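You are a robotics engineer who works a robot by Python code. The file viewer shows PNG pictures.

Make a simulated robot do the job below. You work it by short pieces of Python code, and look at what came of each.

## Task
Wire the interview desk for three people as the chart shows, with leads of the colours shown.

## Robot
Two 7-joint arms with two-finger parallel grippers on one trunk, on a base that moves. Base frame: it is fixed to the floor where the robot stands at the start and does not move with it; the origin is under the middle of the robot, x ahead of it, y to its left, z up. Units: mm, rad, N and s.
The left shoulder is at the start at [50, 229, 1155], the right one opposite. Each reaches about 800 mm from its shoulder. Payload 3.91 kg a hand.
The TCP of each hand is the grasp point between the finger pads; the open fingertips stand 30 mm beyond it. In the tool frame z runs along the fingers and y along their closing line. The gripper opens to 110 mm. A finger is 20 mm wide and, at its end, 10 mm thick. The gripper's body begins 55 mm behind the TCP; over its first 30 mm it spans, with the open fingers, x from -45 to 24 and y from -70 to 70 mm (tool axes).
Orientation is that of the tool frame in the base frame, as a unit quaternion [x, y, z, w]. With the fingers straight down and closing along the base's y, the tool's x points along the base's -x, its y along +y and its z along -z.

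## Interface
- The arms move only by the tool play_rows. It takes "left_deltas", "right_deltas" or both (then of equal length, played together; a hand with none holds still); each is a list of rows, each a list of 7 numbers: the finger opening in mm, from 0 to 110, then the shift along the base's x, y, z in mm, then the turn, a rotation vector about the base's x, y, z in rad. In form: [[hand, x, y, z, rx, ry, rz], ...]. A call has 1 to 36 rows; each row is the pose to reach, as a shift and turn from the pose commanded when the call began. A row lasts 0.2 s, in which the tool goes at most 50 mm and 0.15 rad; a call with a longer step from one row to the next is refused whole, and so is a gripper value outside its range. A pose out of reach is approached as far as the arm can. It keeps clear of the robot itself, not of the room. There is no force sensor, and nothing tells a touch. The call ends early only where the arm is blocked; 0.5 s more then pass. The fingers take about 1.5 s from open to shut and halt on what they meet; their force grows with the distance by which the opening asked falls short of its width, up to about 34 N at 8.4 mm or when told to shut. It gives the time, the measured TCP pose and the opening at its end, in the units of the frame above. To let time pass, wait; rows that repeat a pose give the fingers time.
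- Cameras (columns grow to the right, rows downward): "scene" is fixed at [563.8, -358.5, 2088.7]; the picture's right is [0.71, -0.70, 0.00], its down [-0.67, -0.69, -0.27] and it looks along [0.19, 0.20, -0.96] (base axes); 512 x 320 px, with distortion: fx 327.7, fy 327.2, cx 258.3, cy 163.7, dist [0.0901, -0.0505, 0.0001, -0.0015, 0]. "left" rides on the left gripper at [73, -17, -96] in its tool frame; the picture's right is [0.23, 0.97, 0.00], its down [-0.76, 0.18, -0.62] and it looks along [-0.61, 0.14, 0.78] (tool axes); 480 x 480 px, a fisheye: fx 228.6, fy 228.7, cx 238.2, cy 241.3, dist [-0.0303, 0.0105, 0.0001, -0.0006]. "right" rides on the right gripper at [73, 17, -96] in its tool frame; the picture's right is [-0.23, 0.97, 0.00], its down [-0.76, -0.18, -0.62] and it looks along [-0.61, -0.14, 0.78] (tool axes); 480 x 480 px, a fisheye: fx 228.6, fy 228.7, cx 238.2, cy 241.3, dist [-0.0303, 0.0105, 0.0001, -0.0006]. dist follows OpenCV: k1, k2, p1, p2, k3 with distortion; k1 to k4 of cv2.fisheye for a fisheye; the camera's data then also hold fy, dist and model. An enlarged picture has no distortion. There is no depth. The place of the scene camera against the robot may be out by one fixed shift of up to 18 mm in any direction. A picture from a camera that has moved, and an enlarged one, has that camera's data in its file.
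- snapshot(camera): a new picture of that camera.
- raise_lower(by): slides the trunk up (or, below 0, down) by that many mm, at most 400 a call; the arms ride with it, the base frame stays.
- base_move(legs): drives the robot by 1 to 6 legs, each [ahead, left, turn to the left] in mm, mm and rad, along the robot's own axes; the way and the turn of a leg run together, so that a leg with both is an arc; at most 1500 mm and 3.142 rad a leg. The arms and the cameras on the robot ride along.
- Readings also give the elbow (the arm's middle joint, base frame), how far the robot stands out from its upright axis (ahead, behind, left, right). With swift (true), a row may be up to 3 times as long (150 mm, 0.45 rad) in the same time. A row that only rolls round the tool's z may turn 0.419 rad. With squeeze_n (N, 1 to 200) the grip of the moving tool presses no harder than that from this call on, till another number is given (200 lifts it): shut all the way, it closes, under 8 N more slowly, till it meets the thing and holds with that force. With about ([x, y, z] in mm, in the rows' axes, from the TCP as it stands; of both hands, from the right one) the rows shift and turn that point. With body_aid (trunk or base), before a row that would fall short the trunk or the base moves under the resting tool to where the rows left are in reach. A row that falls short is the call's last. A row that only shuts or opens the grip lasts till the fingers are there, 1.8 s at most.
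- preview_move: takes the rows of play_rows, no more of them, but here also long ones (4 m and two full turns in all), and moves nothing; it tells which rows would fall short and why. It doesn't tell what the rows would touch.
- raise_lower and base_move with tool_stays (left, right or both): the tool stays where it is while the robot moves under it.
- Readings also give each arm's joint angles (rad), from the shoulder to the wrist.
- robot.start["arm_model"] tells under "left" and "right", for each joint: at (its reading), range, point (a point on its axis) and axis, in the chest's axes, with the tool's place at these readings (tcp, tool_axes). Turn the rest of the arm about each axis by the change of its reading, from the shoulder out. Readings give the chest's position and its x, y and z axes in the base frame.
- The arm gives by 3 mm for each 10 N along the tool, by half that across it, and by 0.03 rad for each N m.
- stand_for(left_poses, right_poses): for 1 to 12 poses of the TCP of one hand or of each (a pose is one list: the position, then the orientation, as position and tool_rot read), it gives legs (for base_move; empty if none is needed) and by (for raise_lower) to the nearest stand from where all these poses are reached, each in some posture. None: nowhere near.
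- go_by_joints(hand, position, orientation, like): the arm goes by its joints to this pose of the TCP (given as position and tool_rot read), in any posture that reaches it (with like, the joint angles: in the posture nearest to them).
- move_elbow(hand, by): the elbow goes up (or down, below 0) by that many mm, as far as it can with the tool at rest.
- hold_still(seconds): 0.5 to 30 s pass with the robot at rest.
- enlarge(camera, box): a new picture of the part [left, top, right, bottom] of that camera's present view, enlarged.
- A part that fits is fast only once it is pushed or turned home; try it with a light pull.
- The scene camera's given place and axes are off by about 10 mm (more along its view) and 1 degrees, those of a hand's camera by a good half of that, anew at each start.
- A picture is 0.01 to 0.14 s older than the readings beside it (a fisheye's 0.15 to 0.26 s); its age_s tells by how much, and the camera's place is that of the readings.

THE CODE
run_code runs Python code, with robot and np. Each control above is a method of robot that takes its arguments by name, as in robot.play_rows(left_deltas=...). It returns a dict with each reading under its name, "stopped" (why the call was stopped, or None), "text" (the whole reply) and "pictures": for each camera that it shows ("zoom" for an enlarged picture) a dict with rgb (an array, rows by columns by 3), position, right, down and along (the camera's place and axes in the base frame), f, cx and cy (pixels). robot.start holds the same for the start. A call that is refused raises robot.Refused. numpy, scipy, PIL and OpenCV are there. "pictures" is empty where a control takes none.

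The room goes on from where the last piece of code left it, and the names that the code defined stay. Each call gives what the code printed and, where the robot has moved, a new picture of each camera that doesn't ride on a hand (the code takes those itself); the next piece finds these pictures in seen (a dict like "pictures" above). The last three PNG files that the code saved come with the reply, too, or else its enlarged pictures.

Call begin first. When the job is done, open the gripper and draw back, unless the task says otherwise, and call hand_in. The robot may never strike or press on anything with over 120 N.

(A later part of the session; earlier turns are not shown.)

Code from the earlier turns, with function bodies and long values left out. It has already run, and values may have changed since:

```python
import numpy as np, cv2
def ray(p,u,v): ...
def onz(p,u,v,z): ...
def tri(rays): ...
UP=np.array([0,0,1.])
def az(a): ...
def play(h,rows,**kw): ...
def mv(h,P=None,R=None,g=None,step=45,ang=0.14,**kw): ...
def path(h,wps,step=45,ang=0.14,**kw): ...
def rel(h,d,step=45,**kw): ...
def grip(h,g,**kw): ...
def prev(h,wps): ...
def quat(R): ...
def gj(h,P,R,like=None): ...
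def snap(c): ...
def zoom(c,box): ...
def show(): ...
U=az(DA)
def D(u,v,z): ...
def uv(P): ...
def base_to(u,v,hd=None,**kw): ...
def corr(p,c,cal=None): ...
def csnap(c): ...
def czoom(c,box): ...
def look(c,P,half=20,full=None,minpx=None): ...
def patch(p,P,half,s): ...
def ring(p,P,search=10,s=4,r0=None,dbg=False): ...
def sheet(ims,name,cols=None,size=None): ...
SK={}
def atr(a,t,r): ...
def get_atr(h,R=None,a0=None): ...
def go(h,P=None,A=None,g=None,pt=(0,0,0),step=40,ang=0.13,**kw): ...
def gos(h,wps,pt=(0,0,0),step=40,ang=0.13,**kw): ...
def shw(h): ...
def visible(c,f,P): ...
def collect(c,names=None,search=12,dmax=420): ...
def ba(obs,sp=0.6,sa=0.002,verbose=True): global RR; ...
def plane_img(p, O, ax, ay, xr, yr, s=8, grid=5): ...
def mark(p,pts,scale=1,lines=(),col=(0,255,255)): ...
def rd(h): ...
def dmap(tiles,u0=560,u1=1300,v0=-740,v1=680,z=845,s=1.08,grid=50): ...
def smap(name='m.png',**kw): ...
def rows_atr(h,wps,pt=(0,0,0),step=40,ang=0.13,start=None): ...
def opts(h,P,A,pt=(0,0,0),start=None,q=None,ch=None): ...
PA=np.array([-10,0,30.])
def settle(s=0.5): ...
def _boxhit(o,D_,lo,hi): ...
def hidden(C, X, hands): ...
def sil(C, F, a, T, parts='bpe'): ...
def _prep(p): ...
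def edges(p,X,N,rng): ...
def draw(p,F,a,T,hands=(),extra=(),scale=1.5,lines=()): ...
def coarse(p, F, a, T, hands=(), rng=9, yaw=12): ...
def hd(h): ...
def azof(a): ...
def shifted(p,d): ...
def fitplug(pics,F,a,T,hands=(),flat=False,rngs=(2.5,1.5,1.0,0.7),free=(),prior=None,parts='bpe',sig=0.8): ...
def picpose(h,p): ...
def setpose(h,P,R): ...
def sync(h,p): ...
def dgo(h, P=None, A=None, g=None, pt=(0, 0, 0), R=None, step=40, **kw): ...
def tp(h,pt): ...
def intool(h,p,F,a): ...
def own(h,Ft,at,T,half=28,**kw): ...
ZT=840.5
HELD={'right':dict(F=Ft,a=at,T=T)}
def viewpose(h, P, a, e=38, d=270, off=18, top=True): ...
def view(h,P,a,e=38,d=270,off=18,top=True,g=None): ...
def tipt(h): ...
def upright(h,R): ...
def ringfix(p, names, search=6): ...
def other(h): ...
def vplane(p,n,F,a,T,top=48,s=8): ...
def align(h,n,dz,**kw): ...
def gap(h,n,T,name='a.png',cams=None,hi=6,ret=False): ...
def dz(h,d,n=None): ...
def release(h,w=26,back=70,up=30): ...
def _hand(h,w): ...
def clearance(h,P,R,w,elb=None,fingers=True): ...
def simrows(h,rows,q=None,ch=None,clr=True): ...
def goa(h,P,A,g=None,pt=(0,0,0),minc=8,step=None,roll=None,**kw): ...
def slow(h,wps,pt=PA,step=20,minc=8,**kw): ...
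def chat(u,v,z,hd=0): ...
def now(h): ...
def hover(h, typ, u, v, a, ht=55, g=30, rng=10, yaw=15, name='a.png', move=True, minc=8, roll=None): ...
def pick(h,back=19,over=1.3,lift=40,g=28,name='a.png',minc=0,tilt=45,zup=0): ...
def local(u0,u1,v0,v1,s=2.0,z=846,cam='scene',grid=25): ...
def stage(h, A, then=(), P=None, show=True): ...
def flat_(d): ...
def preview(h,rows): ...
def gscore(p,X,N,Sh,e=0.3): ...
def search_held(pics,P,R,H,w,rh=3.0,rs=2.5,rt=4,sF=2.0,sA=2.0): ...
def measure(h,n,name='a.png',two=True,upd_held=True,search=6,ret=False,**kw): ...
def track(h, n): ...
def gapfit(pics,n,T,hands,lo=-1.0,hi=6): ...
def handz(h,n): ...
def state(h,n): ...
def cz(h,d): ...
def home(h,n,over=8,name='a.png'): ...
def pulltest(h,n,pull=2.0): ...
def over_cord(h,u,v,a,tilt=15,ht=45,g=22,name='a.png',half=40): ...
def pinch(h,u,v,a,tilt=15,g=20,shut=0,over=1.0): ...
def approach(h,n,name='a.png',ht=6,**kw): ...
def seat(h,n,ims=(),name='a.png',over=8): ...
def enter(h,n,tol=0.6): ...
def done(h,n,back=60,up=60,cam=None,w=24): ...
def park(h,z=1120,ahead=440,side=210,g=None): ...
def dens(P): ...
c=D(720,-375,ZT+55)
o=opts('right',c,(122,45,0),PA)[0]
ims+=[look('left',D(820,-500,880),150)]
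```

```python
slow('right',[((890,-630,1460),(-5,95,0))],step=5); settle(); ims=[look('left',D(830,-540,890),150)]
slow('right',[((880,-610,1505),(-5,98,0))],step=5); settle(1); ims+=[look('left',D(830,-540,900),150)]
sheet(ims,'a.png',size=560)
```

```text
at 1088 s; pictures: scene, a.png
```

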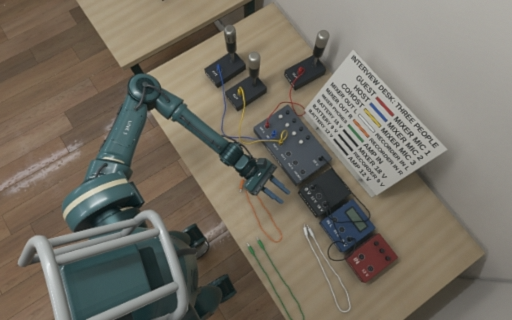

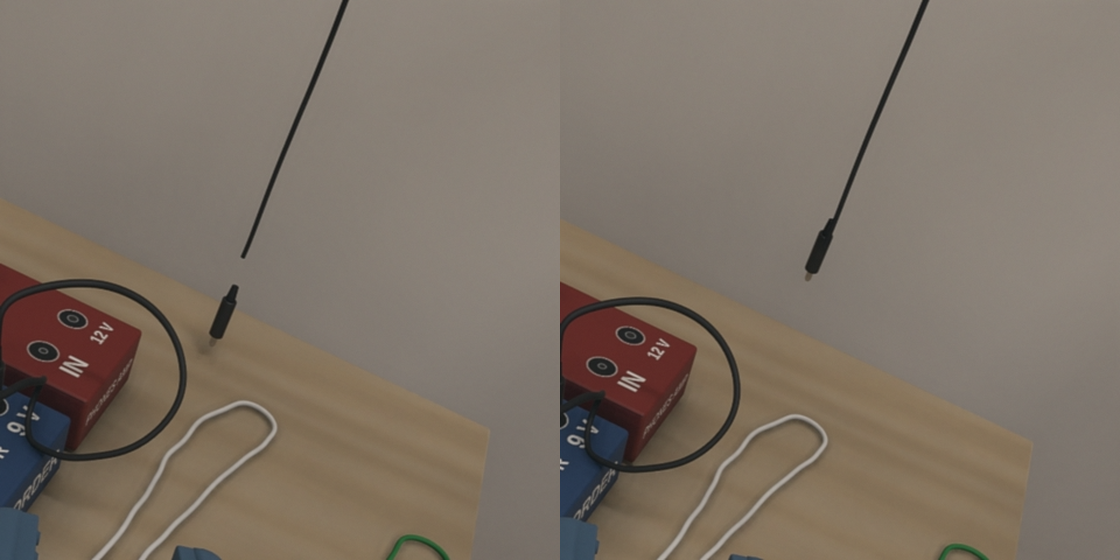

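```python
slow('right',[((1090,-600,1480),(-5,95,0))],step=7); settle(1.5)
slow('right',[((1090,-600,1435),(-5,92,0)),((1030,-605,1400),(-5,90,0)),((900,-600,1260),(-5,72,0)),((870,-570,1120),(0,55,0))],step=8); settle(); shw('right')
sheet([look('left',D(960,-580,900),190),local(800,1300,-700,-350,1.0,grid=50)],'a.png')
for r,s,rows in opts('right',SK['A12']+UP*120,(0,45,180),PA)[:2]: print(r,s)
```

```text
right uvz [ 850.9 -569.6 1147.2] atr [ 0.5 54.6  0.1] g 10.5 q [1.522, 1.546, -1.494, 1.972, -2.053, 0.747, 0.618] elb [ 416. -676. 1249.]
-180 (0.0, 0.54, array([ 1.26,  1.17, -1.49,  1.77, -2.31,  0.79, -2.27]), array([ 519., -641., 1208.]), 0.12, (67, 'rwall'))
180 (1.7, 0.03, array([ 0.43,  0.24,  0.21,  1.77, -2.83,  1.46,  2.97]), array([ 532., -440.,  984.]), 0.41, (67, 'rwall'))
at 1112 s; pictures: scene, a.png
```

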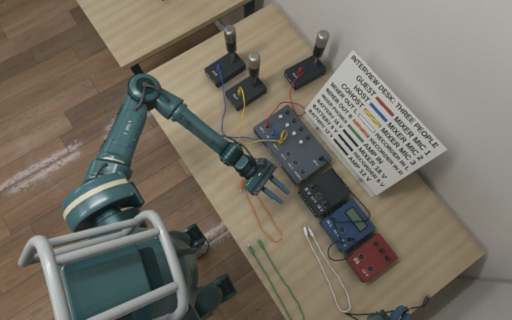

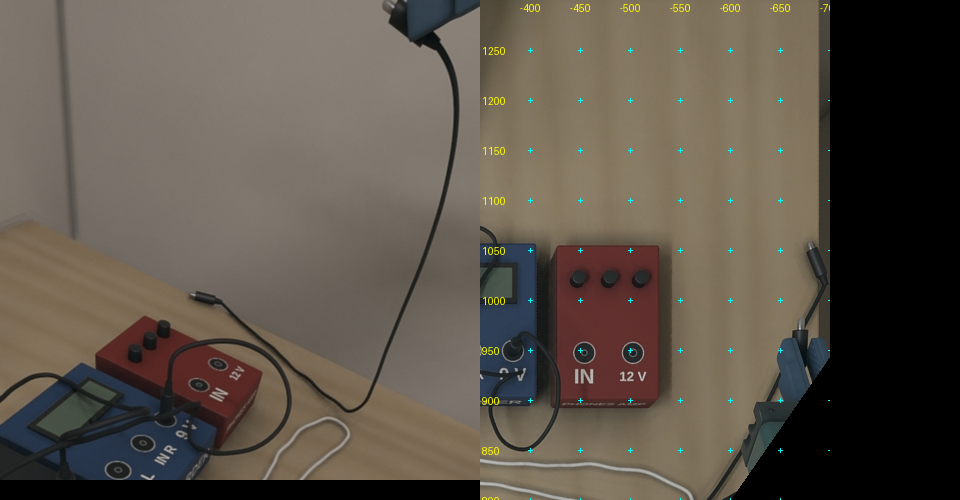

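```python
slow('right',[((830,-510,1280),(5,75,0)),((805,-510,1365),(5,88,0))],step=8); settle()
ims=[look('left',D(960,-620,880),150),local(780,1150,-700,-400,1.3,grid=50)]
sheet(ims,'a.png')
```

```text
at 1120 s; pictures: scene, a.png
```

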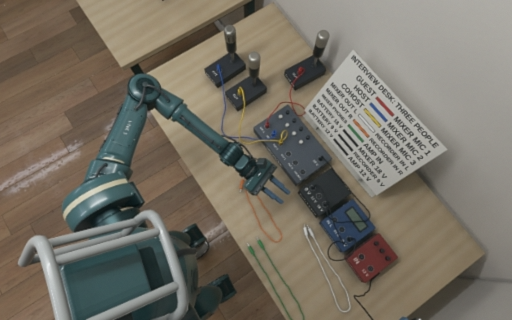

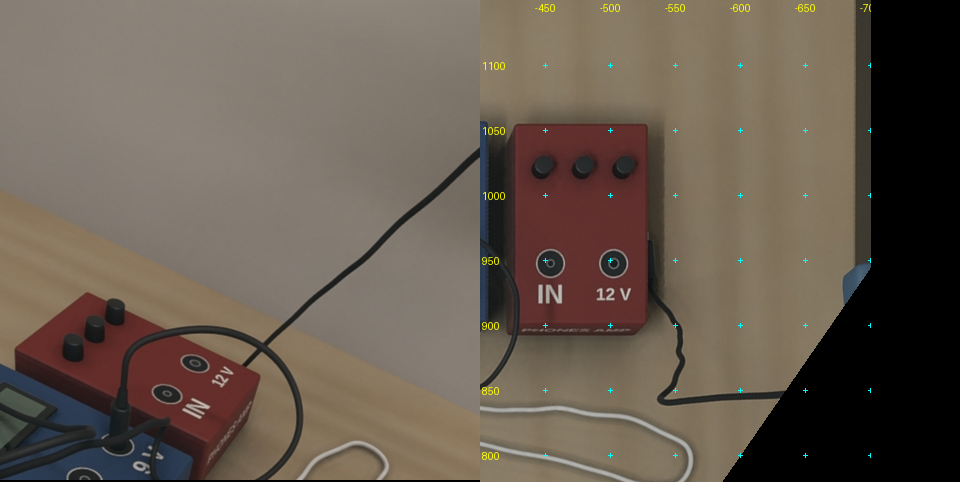

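```python
slow('right',[((800,-640,1370),(-10,88,0)),((790,-640,1250),(-10,72,0)),((860,-570,1120),(0,55,0))],step=8); settle()
goa('right',SK['A12']+UP*140-U*20,(0,45,180),pt=PA,step=15,roll=-1)
goa('right',SK['A12']+UP*30,(0,45,180),pt=tipt('right'),step=12); shw('right')
view('left',SK['A12']+UP*10,-62,e=42,d=300); settle(); print(now('left'))
HELD['right']['F']+=np.array([-.3,0,.3])
ims=approach('right','A12',None,rt=0); sheet(ims+[snap('left'),snap('right')],'a.png',cols=4,size=384)
```

```text
right uvz [ 915.1 -495.4  955.3] atr [  0.3  45.1 180.3] g 10.1 q [1.237, 1.112, -1.628, 1.672, -2.456, 0.654, -2.122] elb [ 535. -635. 1194.]
[(74, 'batt'), (85, 'rec'), (98, 'amp')]
A12 tip [ 0.97 -1.85 11.95] lean [0.1 0.1] Ft [ 8.4  0.1 41.5] h,s,y,th,ph [-0.4  0.4  0.1  0.   0. ] 78 [(array([ 0.5, -0.5, -1.2]), [('A12', 90, 0.02)]), (array([ 1.3,  1. , -0.5]), [('A12', 75, 0.02)])]
at 1145 s; pictures: scene, a.png
```

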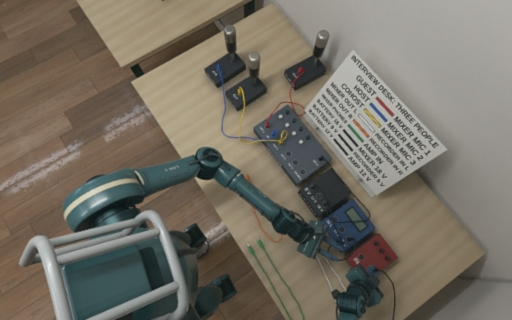

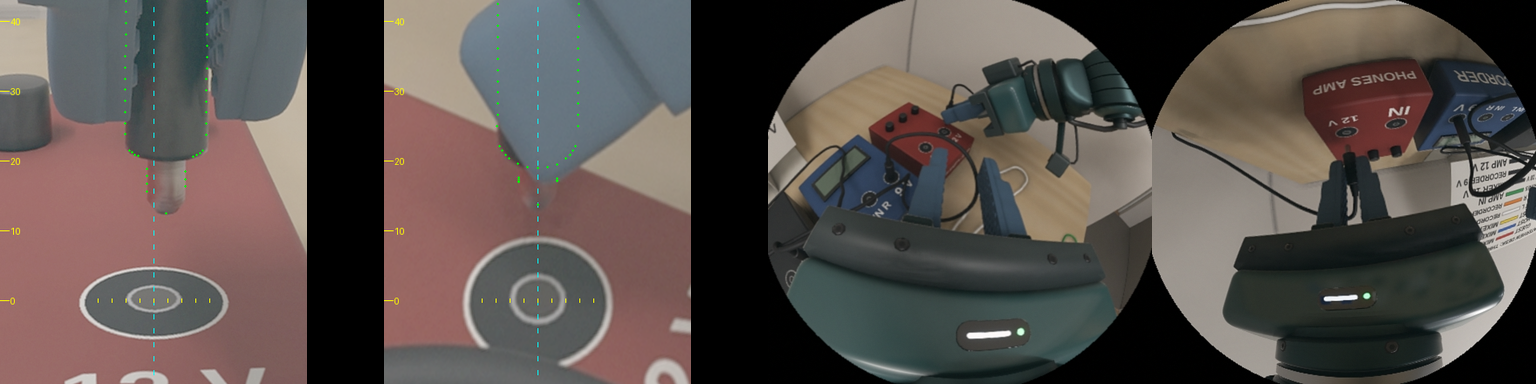

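```python
ok=seat('right','A12',name='b.png')
if ok:
    im=done('right','A12',back=70,up=70); park('left'); goa('right',D(900,-560,1080),(-5,45,0)); settle()
    f=csnap('right'); sheet([f,dmap([f],750,1250,-800,-400,845,1.0)],'a.png')
```

```text
A12 tip [0.02 1.2  2.33] lean [-0.3 -0.3] Ft [ 8.4 -0.2 41.5] h,s,y,th,ph [ 0.   0.  -0.2  0.   0. ] 55 [(array([ 0.9, -0.4, -1.6]), [('A12', 82, 0.02)])]
A12 tip [-0.59  0.59  2.48] lean [-0.2 -0.3] Ft [ 8.4 -0.2 41.5] h,s,y,th,ph [ 0.   0.  -0.2  0.   0. ] 54 [(array([-0.4,  0.1, -0.6]), [('A12', 82, 0.02)])]
A12 tip [-0.03  0.5   2.8 ] lean [-0.2 -0.3] Ft [ 8.4 -0.3 41.5] h,s,y,th,ph [ 0.   0.  -0.3  0.   0. ] 54 [(array([-0.7, -1.2, -0.1]), [('A12', 84, 0.02)])]
A12 tip [ 1.03 -0.04 -3.68] lean [ 0.1 -0.5] Ft [ 8.8 -0.2 41.9] h,s,y,th,ph [ 0.   0.6 -0.2  0.   0. ] 60 [(array([ 0.4, -1.5, -0.3]), [('A12', 81, 0.02)])]
entered -3.7
A12 cmd -5.0 hand -0.2 gap -0.25
A12 cmd -8.0 hand -0.4 gap -0.3
A12 cmd 1.6 hand -0.2 gap -0.2
pull ok True
A12 after release (-0.35, [-0.35]) [-0.1 -1.3  0.1]
at 1171 s; pictures: scene, b.png, a.png
```

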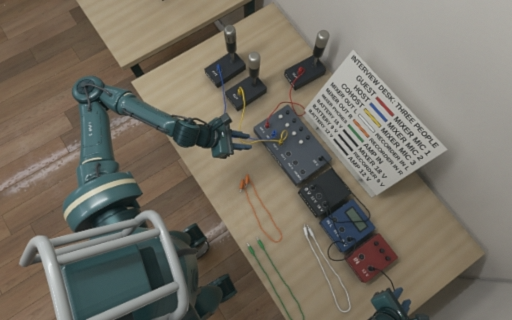

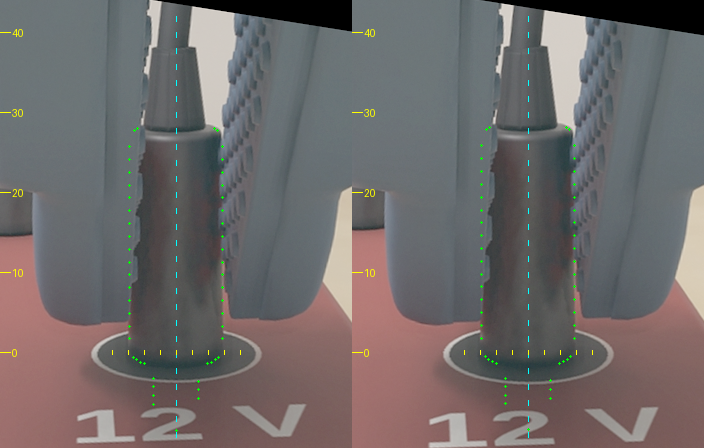

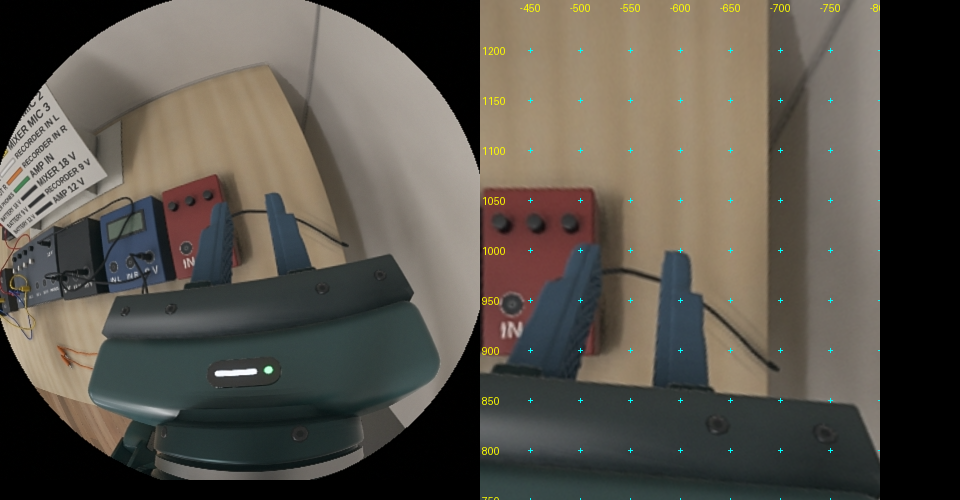

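```python
goa('right',D(840,-650,960),(-10,45,0),g=40); settle(); shw('right'); print(now('right'))
goa('left',D(790,-200,1040),(-75,72,0)); settle()
f=csnap('right'); zl=look('left',D(900,-620,870),130)
sheet([f,dmap([f],760,1060,-780,-480,843,1.6,25),zl],'a.png')
```

```text
right uvz [ 837.2 -652.   961.5] atr [-10.   45.1   0. ] g 40.5 q [0.867, 1.459, -1.283, 1.677, -2.299, 0.497, 0.826] elb [ 433. -668. 1216.]
[(70, 'rwall'), (114, 'amp'), (130, 'desk')]
at 1175 s; pictures: scene, a.png
```

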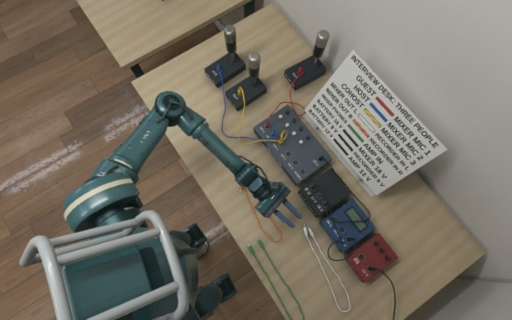

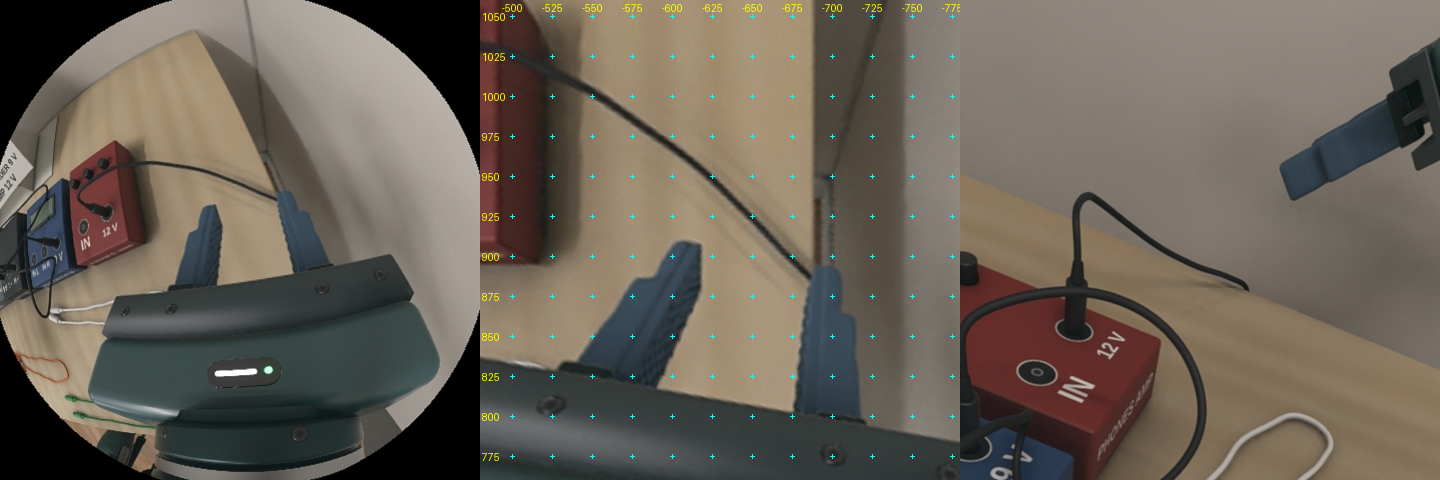

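```python
def dens(P): P=np.array(P,float); return np.concatenate([np.linspace(a,b,15) for a,b in zip(P[:-1],P[1:])])
Lp=np.array([(1090,195),(1130,220),(1170,248),(1205,268),(1235,279),(1248,289)])-[960,0]
RL=[ray(zl,*q) for q in dens(Lp)]
for (u,v) in [(1000,-550),(968,-600),(948,-625),(925,-650),(900,-675),(888,-686)]:
    C=f['position']; dd=D(u,v,843)-C; rr=(C,dd/np.linalg.norm(dd)); c=[tri([rr,l]) for l in RL]; b=min(c,key=lambda x:x[1][0]); print(uv(b[0]).round(),b[1])
for A in [(-105,20,0),(-105,20,180),(75,5,0),(75,5,180),(-15,20,90),(-15,20,-90)]:
    o=opts('right',D(895,-660,900),A,(0,0,22))[0]; print(A,o[0],o[1])
```

```text
[ 950. -580.  912.] [0.27, 0.27]
[ 939. -611.  891.] [0.07, 0.07]
[ 930. -630.  878.] [0.02, 0.02]
[ 915. -651.  865.] [0.18, 0.18]
[ 897. -674.  852.] [0.14, 0.14]
[ 887. -686.  846.] [0.15, 0.15]
(-105, 20, 0) 0 (0.0, 0.43, array([ 1.29,  0.72, -1.55,  0.68, -1.92,  1.39,  1.86]), array([ 626., -555., 1178.]), 0.15, (72, 'rwall'))
(-105, 20, 180) -180 (0.0, 0.44, array([ 1.33,  0.72, -1.66,  0.68, -1.84,  1.36, -1.27]), array([ 628., -554., 1185.]), 0.16, (71, 'rwall'))
(75, 5, 0) 0 (0.0, 0.38, array([ 1.27,  0.73, -1.4 ,  0.41, -1.54,  1.36, -1.68]), array([ 622., -558., 1177.]), 0.4, (34, 'rwall'))
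(75, 5, 180) 180 (0.0, 0.38, array([ 1.28,  0.74, -1.42,  0.41, -1.52,  1.36,  1.46]), array([ 622., -559., 1178.]), 0.23, (6, 'rwall'))
(-15, 20, 90) 90 (0.0, 0.63, array([ 1.02,  1.07, -1.19,  1.14, -1.87,  1.03,  1.89]), array([ 532., -627., 1165.]), 0.09, (47, 'rwall'))
(-15, 20, -90) -90 (0.0, 0.63, array([ 1.11,  1.08, -1.35,  1.13, -1.8 ,  0.98, -1.23]), array([ 535., -629., 1178.]), 0.18, (71, 'rwall'))
at 1175 s; pictures: none, as the robot has not moved
```

```python
import inspect
shw('left'); shw('right'); print(now('right'),now('left'))
m=local(580,1150,-800,100,1.5,grid=50); m.save('m.png')
fr=csnap('right'); fl=csnap('left')
pts=[D(950,-580,912),D(939,-611,891),D(930,-630,878),D(915,-651,865),D(897,-674,852),D(887,-686,846)]
sheet([mark(fr,pts,1.6),mark(fl,pts,1.6)],'a.png')
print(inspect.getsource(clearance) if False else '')
s=open('lib6.py').read(); i=s.find('def clearance'); print(i)
s5=open('lib5.py').read(); i=s5.find('def clearance'); print(s5[i:i+2500])
```

```text
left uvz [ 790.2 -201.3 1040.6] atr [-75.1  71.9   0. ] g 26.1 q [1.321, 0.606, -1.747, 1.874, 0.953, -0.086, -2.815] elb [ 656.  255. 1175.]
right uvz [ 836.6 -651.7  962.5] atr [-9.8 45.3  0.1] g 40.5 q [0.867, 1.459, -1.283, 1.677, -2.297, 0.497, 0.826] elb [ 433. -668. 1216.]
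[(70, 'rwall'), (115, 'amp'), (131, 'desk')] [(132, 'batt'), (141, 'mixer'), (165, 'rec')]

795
at 1175 s; pictures: m.png, a.png
```

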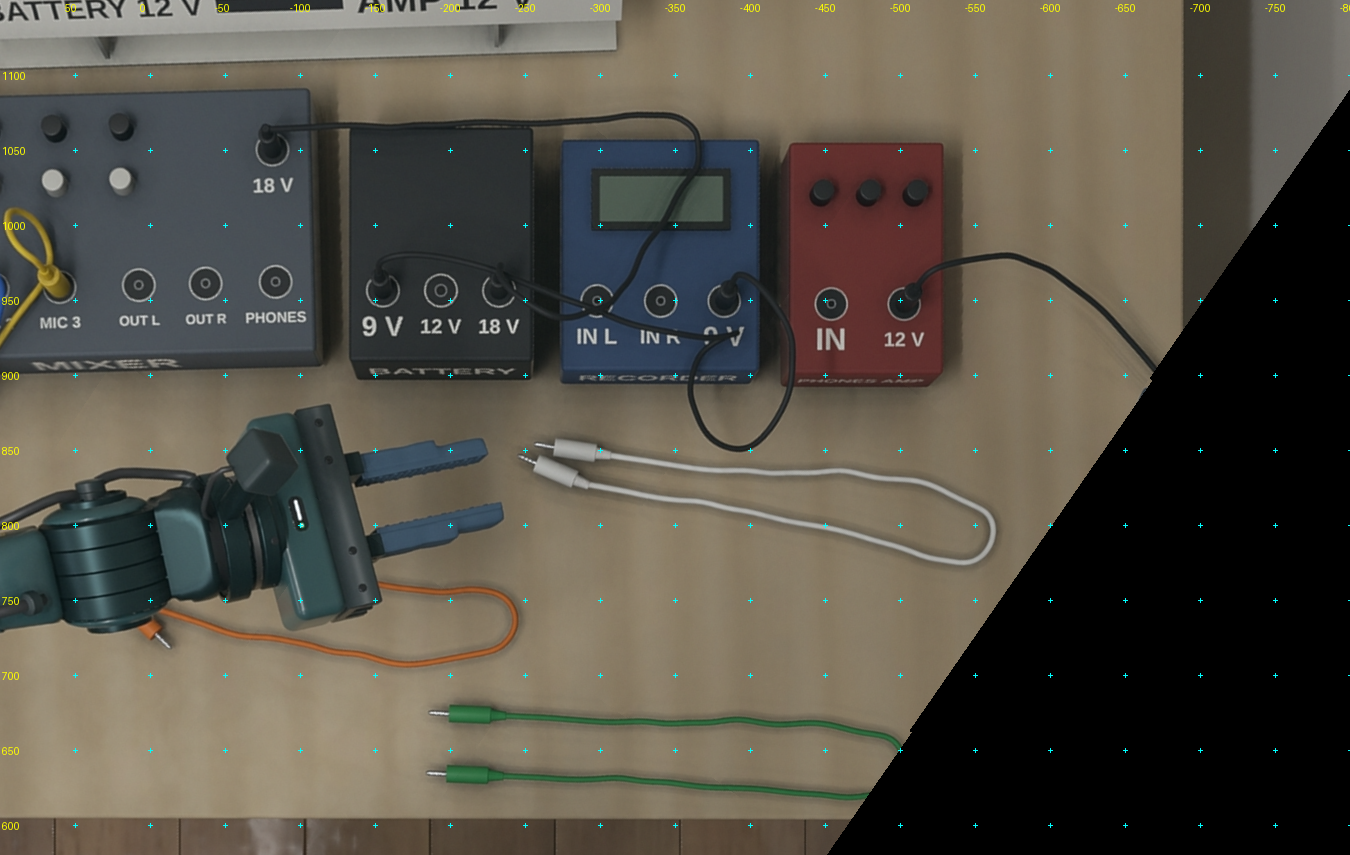

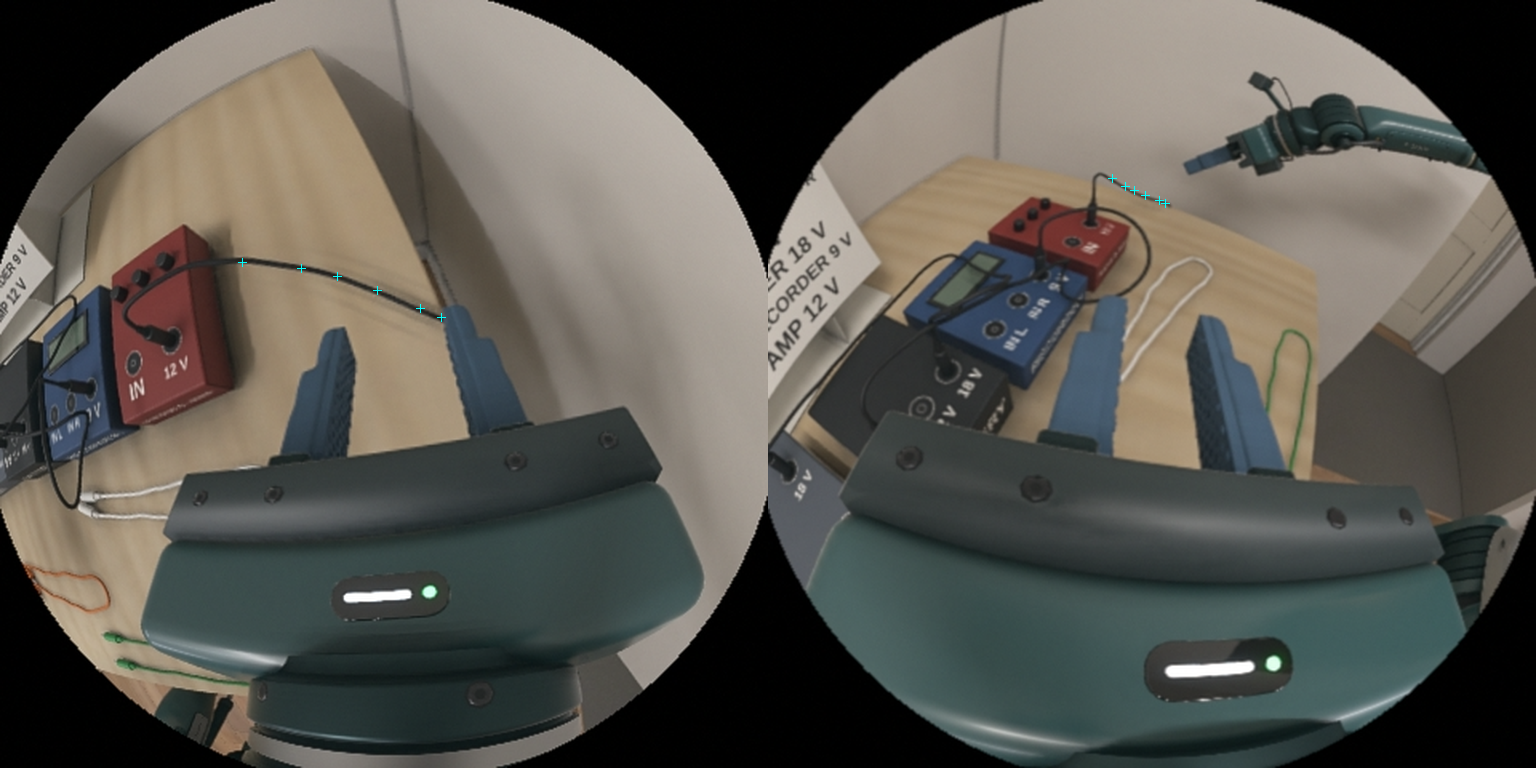

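```python
PC=np.array([0,0,23.])
Pc=D(902,-668,856)
for A in [(-15,20,-90),(-30,20,-90),(-105,20,0),(-120,15,0),(-30,20,90)]:
    o=opts('right',Pc+UP*45,A,PC)[0]
    o2=opts('right',Pc,A,PC,start=o[2][-1][:2],q=o[1][2])[0]
    print(A,o[0],o[1],'|',o2[1])
```

```text
(-15, 20, -90) -90 (0.0, 0.64, array([ 1.12,  1.06, -1.35,  1.07, -1.78,  0.99, -1.28]), array([ 542., -625., 1177.]), 0.19, (68, 'rwall')) | (0.0, 0.93, array([ 1.06,  1.  , -1.37,  0.97, -1.76,  0.89, -1.32]), array([ 551., -614., 1159.]), 0.06, (66, 'desk'))
(-30, 20, -90) -90 (0.0, 0.61, array([ 1.16,  1.04, -1.39,  1.09, -1.89,  1.03, -0.93]), array([ 549., -622., 1179.]), 0.17, (71, 'rwall')) | (0.0, 0.96, array([ 1.09,  0.98, -1.42,  0.99, -1.87,  0.92, -0.95]), array([ 558., -610., 1161.]), 0.06, (66, 'desk'))
(-105, 20, 0) 0 (0.0, 0.44, array([ 1.3 ,  0.67, -1.55,  0.56, -1.91,  1.37,  1.79]), array([ 635., -542., 1178.]), 0.17, (72, 'rwall')) | (0.0, 0.25, array([ 1.23,  0.52, -1.57,  0.29, -1.85,  1.26,  1.68]), array([ 652., -504., 1152.]), 0.18, (73, 'amp'))
(-120, 15, 0) 0 (1.5, 0.1, array([ 1.32,  0.48, -1.53,  0.13, -1.79,  1.38,  1.77]), array([ 664., -493., 1175.]), 0.34, (72, 'rwall')) | (15.6, 0.15, array([ 1.24,  0.5 , -1.54,  0.18, -1.76,  1.3 ,  1.82]), array([ 656., -498., 1155.]), 0.05, (68, 'amp'))
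(-30, 20, 90) 90 (0.0, 0.6, array([ 1.05,  1.02, -1.2 ,  1.09, -1.97,  1.08,  2.19]), array([ 545., -619., 1163.]), 0.09, (55, 'rwall')) | (0.0, 0.82, array([ 1.  ,  0.96, -1.25,  0.99, -1.96,  0.97,  2.17]), array([ 553., -608., 1148.]), 0.06, (66, 'desk'))
at 1175 s; pictures: none, as the robot has not moved
```

```python
goa('right',Pc+UP*42,(-33,10,-90),g=26,pt=PC); settle(); shw('right'); print(now('right'))
zr=look('right',Pc+UP*10,50); zl=look('left',Pc+UP*15,70)
sheet([mark(zr,pts+[Pc,tp('right',PC)],1),mark(zl,pts+[Pc,tp('right',PC)],1)],'a.png',size=700)
```

```text
right uvz [ 899.6 -662.5  921.4] atr [-32.7  10.4 -89.5] g 25.6 q [1.194, 0.904, -1.365, 0.836, -1.77, 1.187, -1.059] elb [ 583. -596. 1179.]
[(70, 'rwall'), (120, 'amp'), (123, 'desk')]
at 1179 s; pictures: scene, a.png
```

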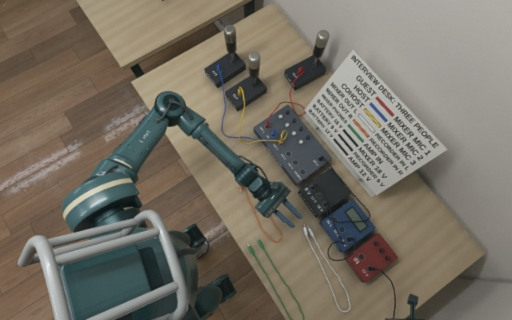

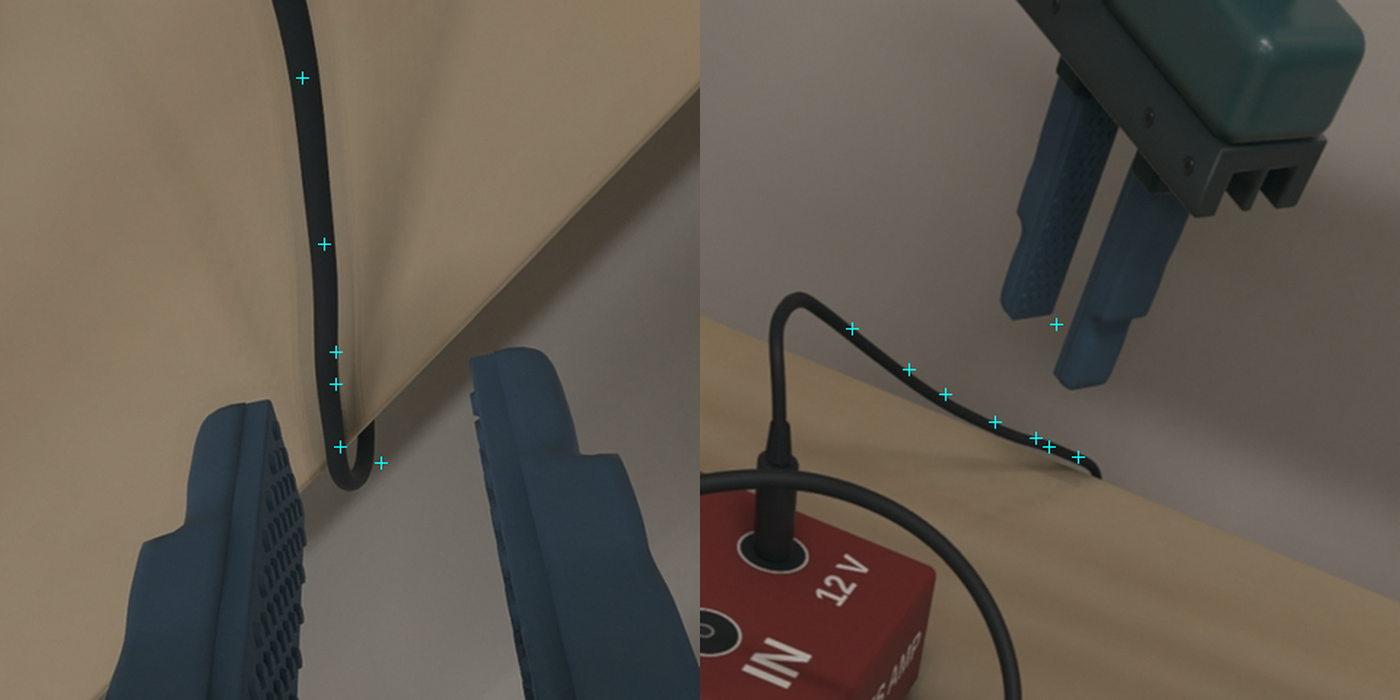

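```python
Pc=D(900,-671,852.5)
dgo('right',Pc,(-33,10,-90),g=18,pt=PC,step=8); settle()
zl0=look('left',Pc+UP*10,50)
w=grip('right',1); print(w); settle()
zr=look('right',Pc+UP*5,40); zl=look('left',Pc+UP*10,50)
sheet([zl0,zr,zl],'a.png',size=520); shw('right')
```

```text
2.5
right uvz [ 897.3 -669.4  871.8] atr [-33.8   9.8 269. ] g 2.5 q [1.121, 0.808, -1.356, 0.642, -1.737, 1.1, -1.168] elb [ 596. -577. 1152.]
at 1182 s; pictures: scene, a.png
```

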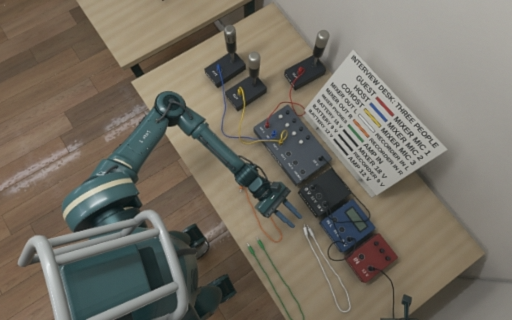

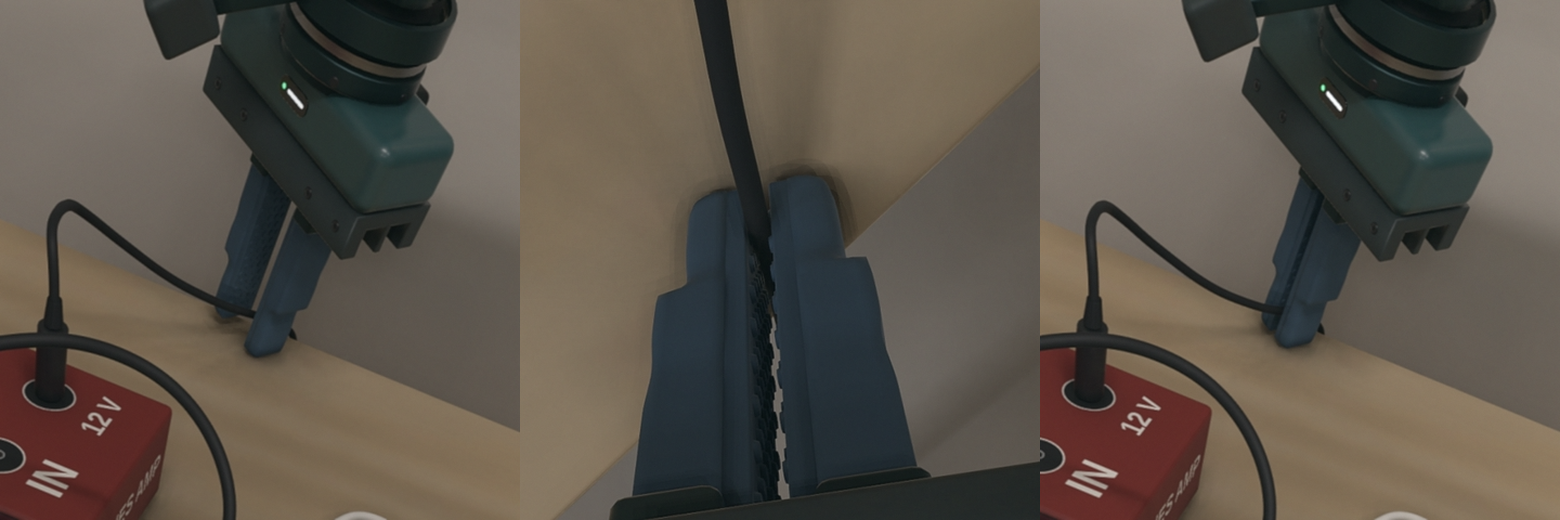

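```python
r0=get_atr('right')[2]; print(r0)
slow('right',[((890,-665,930),(-33,12,r0)),((840,-590,1040),(-33,25,r0))],pt=PC,step=10); settle(1.0); shw('right')
fl=csnap('left'); zl=look('left',D(860,-620,940),170,fl); fr=csnap('right')
sheet([zl,fr],'a.png',size=750)
```

```text
268.98925589744243
right uvz [ 834.3 -583.8 1061.9] atr [-33.4  24.9 268.5] g 2.5 q [1.311, 1.288, -1.307, 1.777, -2.019, 1.386, -0.518] elb [ 489. -654. 1229.]
at 1191 s; pictures: scene, a.png
```

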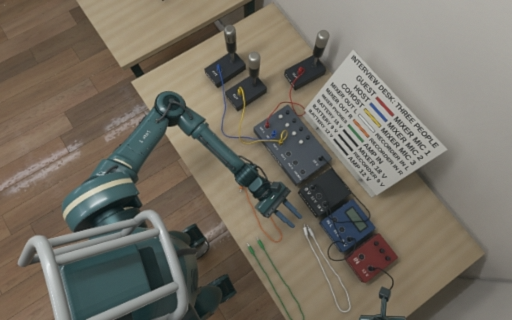

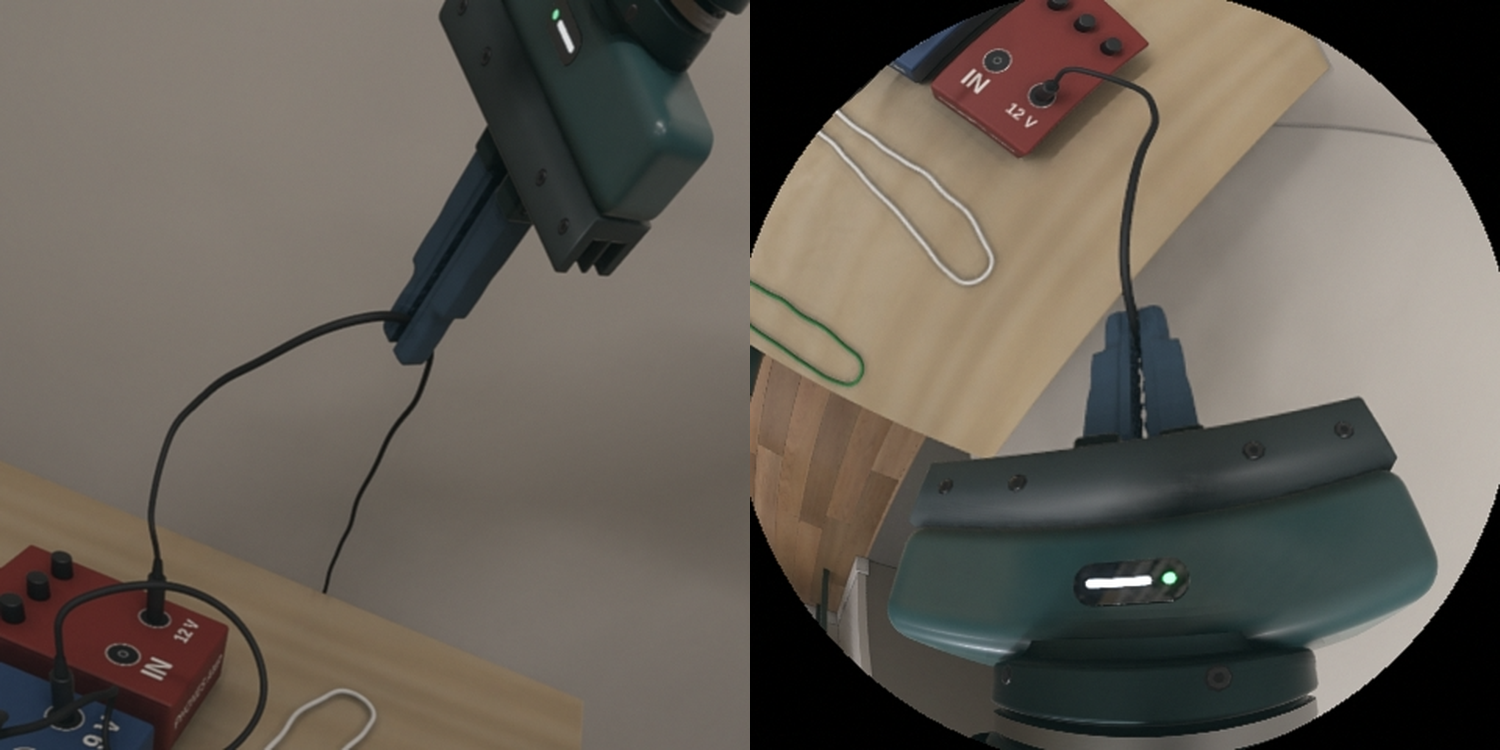

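```python
slow('right',[((835,-510,1105),(-40,30,r0))],pt=PC,step=7); settle(1.0); shw('right')
fl=csnap('left'); zl=look('left',D(860,-600,960),200,fl); fr=csnap('right')
sheet([zl,fr],'a.png',size=750)
```

```text
right uvz [ 825.5 -503.6 1124.1] atr [-40.3  29.7 268.8] g 2.5 q [1.494, 1.152, -1.335, 1.962, -2.059, 1.677, -0.166] elb [ 532. -636. 1239.]
at 1197 s; pictures: scene, a.png
```

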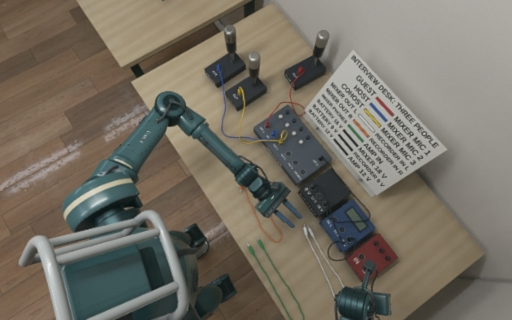

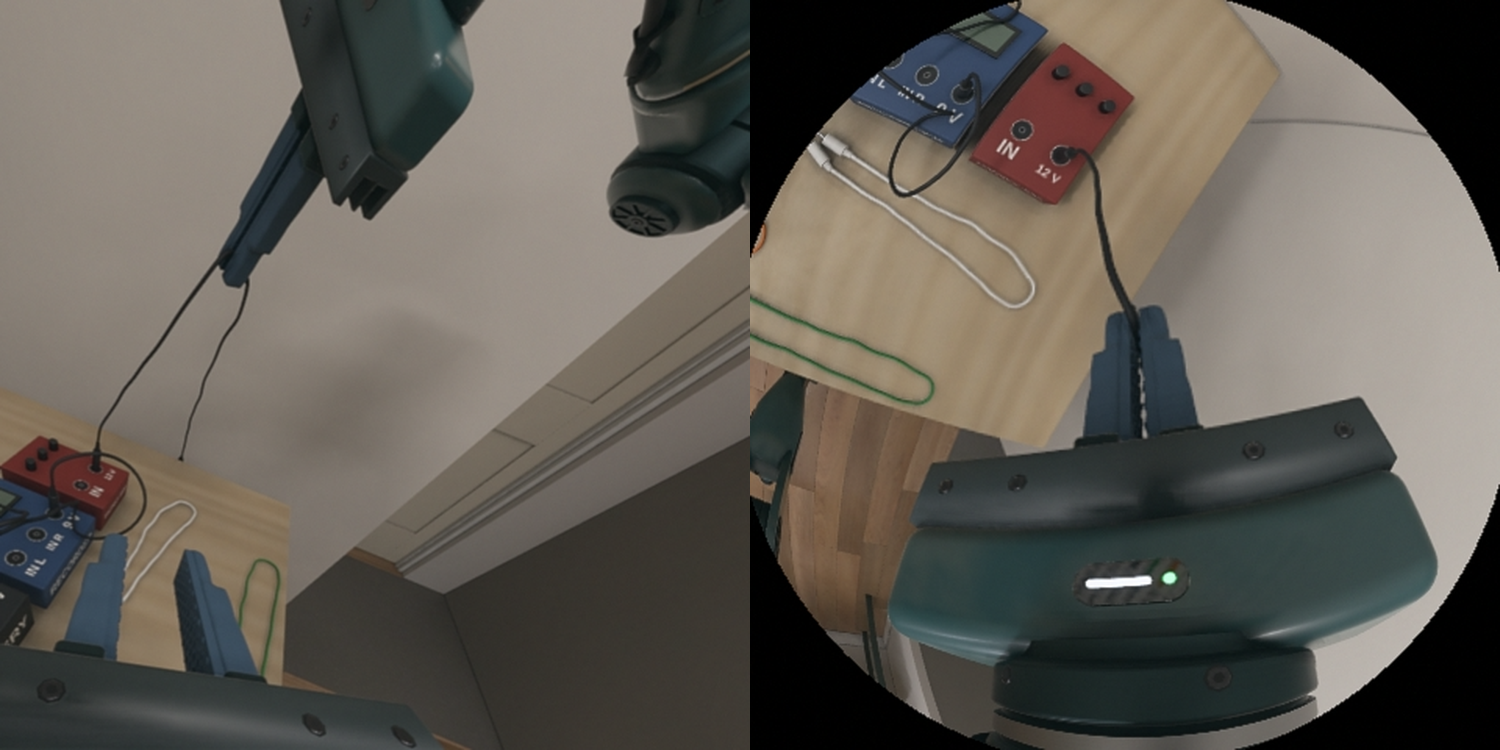

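```python
At=SK['A12']+UP*38; print(uv(At))
for p in [(835,-510,1105),(860,-460,1100),(880,-405,1082)]: print(np.linalg.norm(D(*p)-At))
slow('right',[((860,-460,1100),(-35,25,r0+35)),((880,-405,1082),(-25,20,350))],pt=PC,step=6); settle(1.5); shw('right'); print(now('right'))
fl=csnap('left'); zl=look('left',D(860,-540,960),190,fl); m=local(580,1150,-800,-100,1.3,grid=50)
sheet([zl,m],'a.png',size=700)
```

```text
[ 937.97 -494.69  921.54]
210.93913100017605
197.81676091892788
192.75163257473292
right uvz [ 871.3 -401.7 1104.4] atr [-25.6  20.3 -10.7] g 2.5 q [1.377, 0.834, -1.21, 1.749, -2.011, 1.702, 1.063] elb [ 607. -582. 1216.]
[(156, 'rwall'), (188, 'rec'), (190, 'amp')]
at 1203 s; pictures: scene, a.png
```

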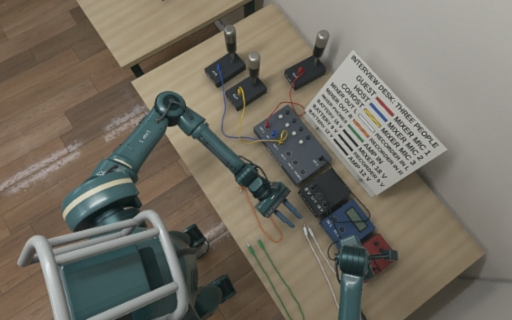

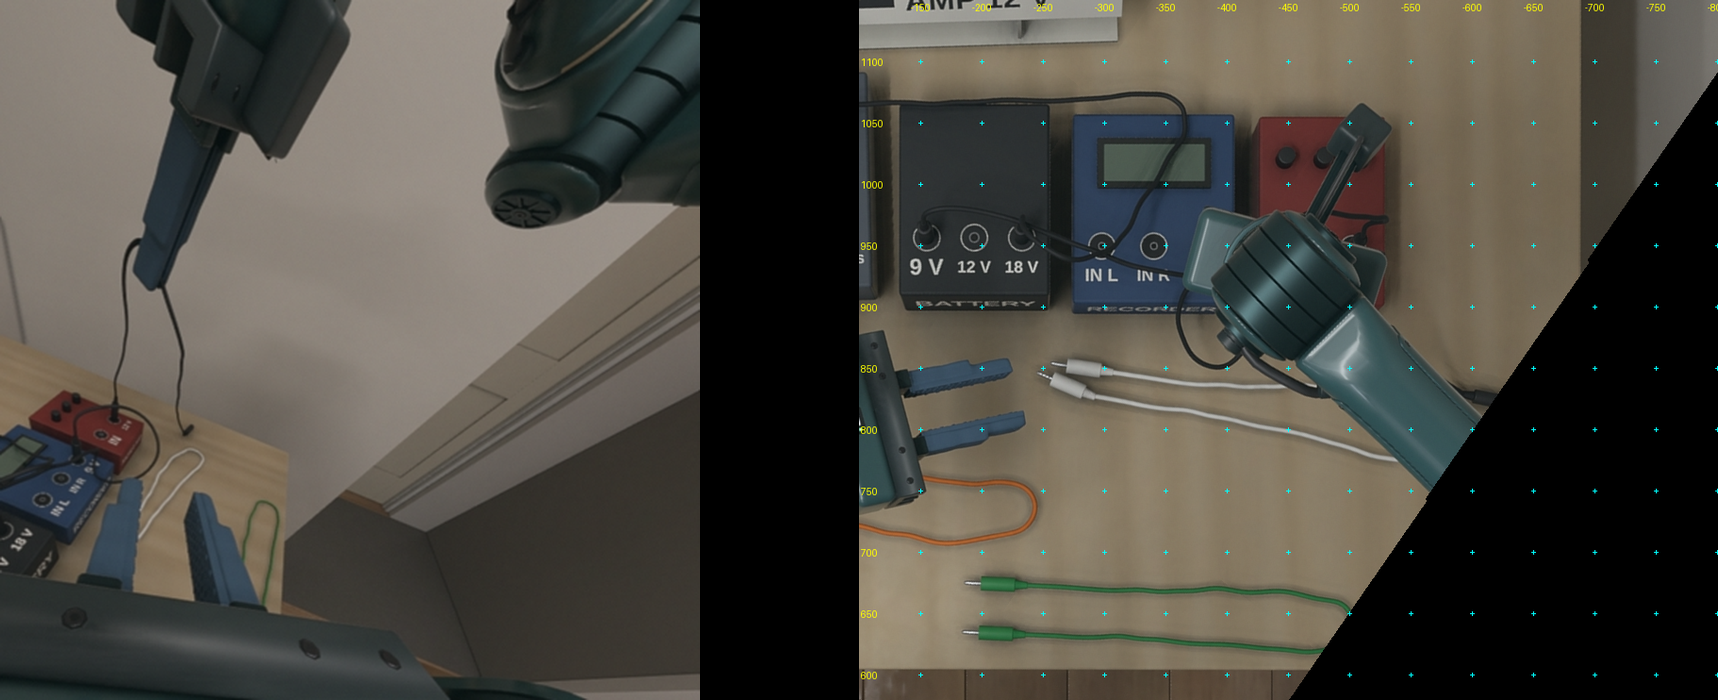

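```python
zA=look('left',D(850,-480,980),130)
goa('left',D(740,-330,975),(-50,85,0),g=40); settle(); shw('left'); print(now('left'))
zB=look('left',D(850,-480,980),130)
sheet([zA,zB],'a.png'); print(zA['rgb'].shape)
```

```text
left uvz [ 740.4 -327.3  974.9] atr [-50.2  84.9  -0.2] g 40.2 q [0.302, 0.049, -1.126, 1.674, -0.545, -0.407, -2.313] elb [499.  93. 956.]
[(79, 'desk'), (135, 'rec'), (145, 'batt')]
(480, 480, 3)
at 1206 s; pictures: scene, a.png
```

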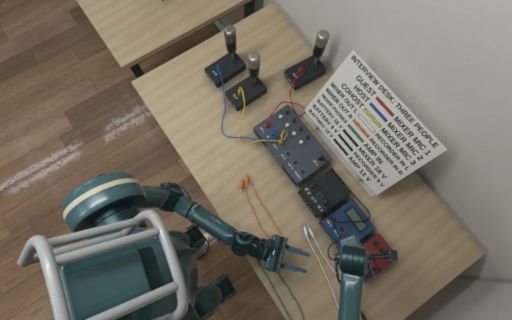

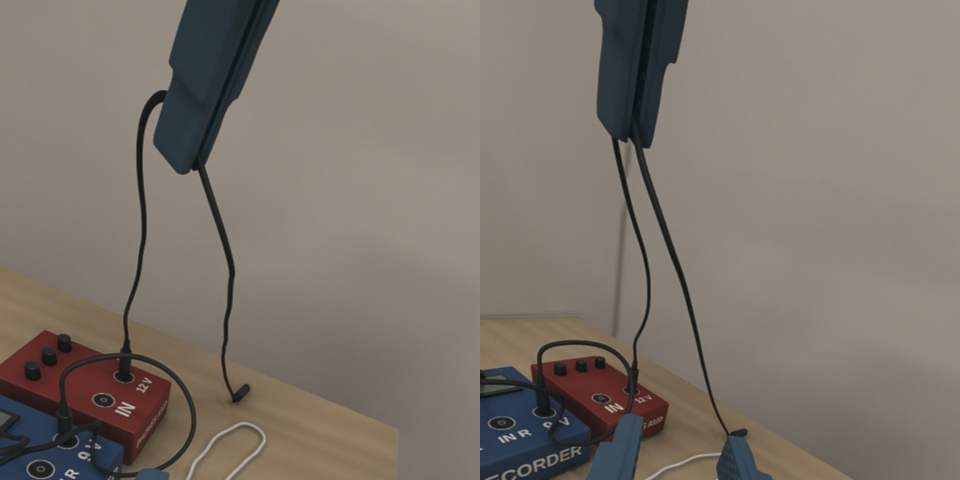

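```python
def curve3(pa,la,pb,lb):
    lb=np.array(lb,float); L=np.vstack([np.linspace(lb[i],lb[i+1],25,endpoint=False) for i in range(len(lb)-1)]+[lb[-1:]])
    rb=[ray(pb,*x) for x in L]; out=[]
    for a in la:
        ra=ray(pa,*a); best=min(((tri([ra,r])) for r in rb),key=lambda t:t[1][0]); out.append(best[0]); print(a,uv(best[0]).round(),best[1][0])
    return np.array(out)
la=[(203,170),(214,205),(225,240),(232,272),(230,295),(229,315),(225,340),(224,362),(228,385),(234,398)]
lb=[(633-480,120),(650-480,175),(668-480,232),(685-480,282),(696-480,335),(708-480,385),(716-480,410),(727-480,431)]
S=curve3(zA,la,zB,lb)
print(uv(onz(zA,240,393,846)),uv(onz(zB,738-480,432,846)))
```

```text
(203, 170) [ 868. -410. 1074.] 0.07
(214, 205) [ 859. -413. 1061.] 0.03
(225, 240) [ 850. -418. 1047.] 0.07
(232, 272) [ 843. -431. 1029.] 0.02
(230, 295) [ 844. -450. 1009.] 0.08
(229, 315) [ 843. -466.  990.] 0.11
(225, 340) [ 846. -498.  956.] 0.15
(224, 362) [ 846. -534.  917.] 0.14
(228, 385) [ 841. -585.  866.] 0.11
(234, 398) [ 828. -579.  859.] 2.01
[ 826.22 -612.2   846.  ] [ 827.07 -620.99  846.  ]
at 1206 s; pictures: none, as the robot has not moved
```

```python
PL=np.array([0,0,14.]); Ps=D(844,-471,985); A=(-68,88,0)
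goa('left',Ps-atr(*A)[:,2]*60,A,g=44,pt=PL,step=20)
goa('left',Ps,A,g=44,pt=PL,step=10); settle(); shw('left')
zB=look('left',Ps,70); fr=csnap('right')
sheet([mark(zB,list(S)+[tp('left',PL)]),mark(fr,list(S))],'a.png',size=700)
```

```text
Traceback (most recent call last):
  File "code162", line 3, in <module>
    goa('left',Ps,A,g=44,pt=PL,step=10); settle(); shw('left')
    ~~~^^^^^^^^^^^^^^^^^^^^^^^^^^^^^^^^
RuntimeError: preview: left hand would fall short: row 7 (row 7: the arm would meet the robot's body; short by 9.0 mm and 0.0 rad; another posture of the arm reaches the last pose; with body_aid the robot looks for a place from which the rows are in reach)
at 1207 s; pictures: scene
```

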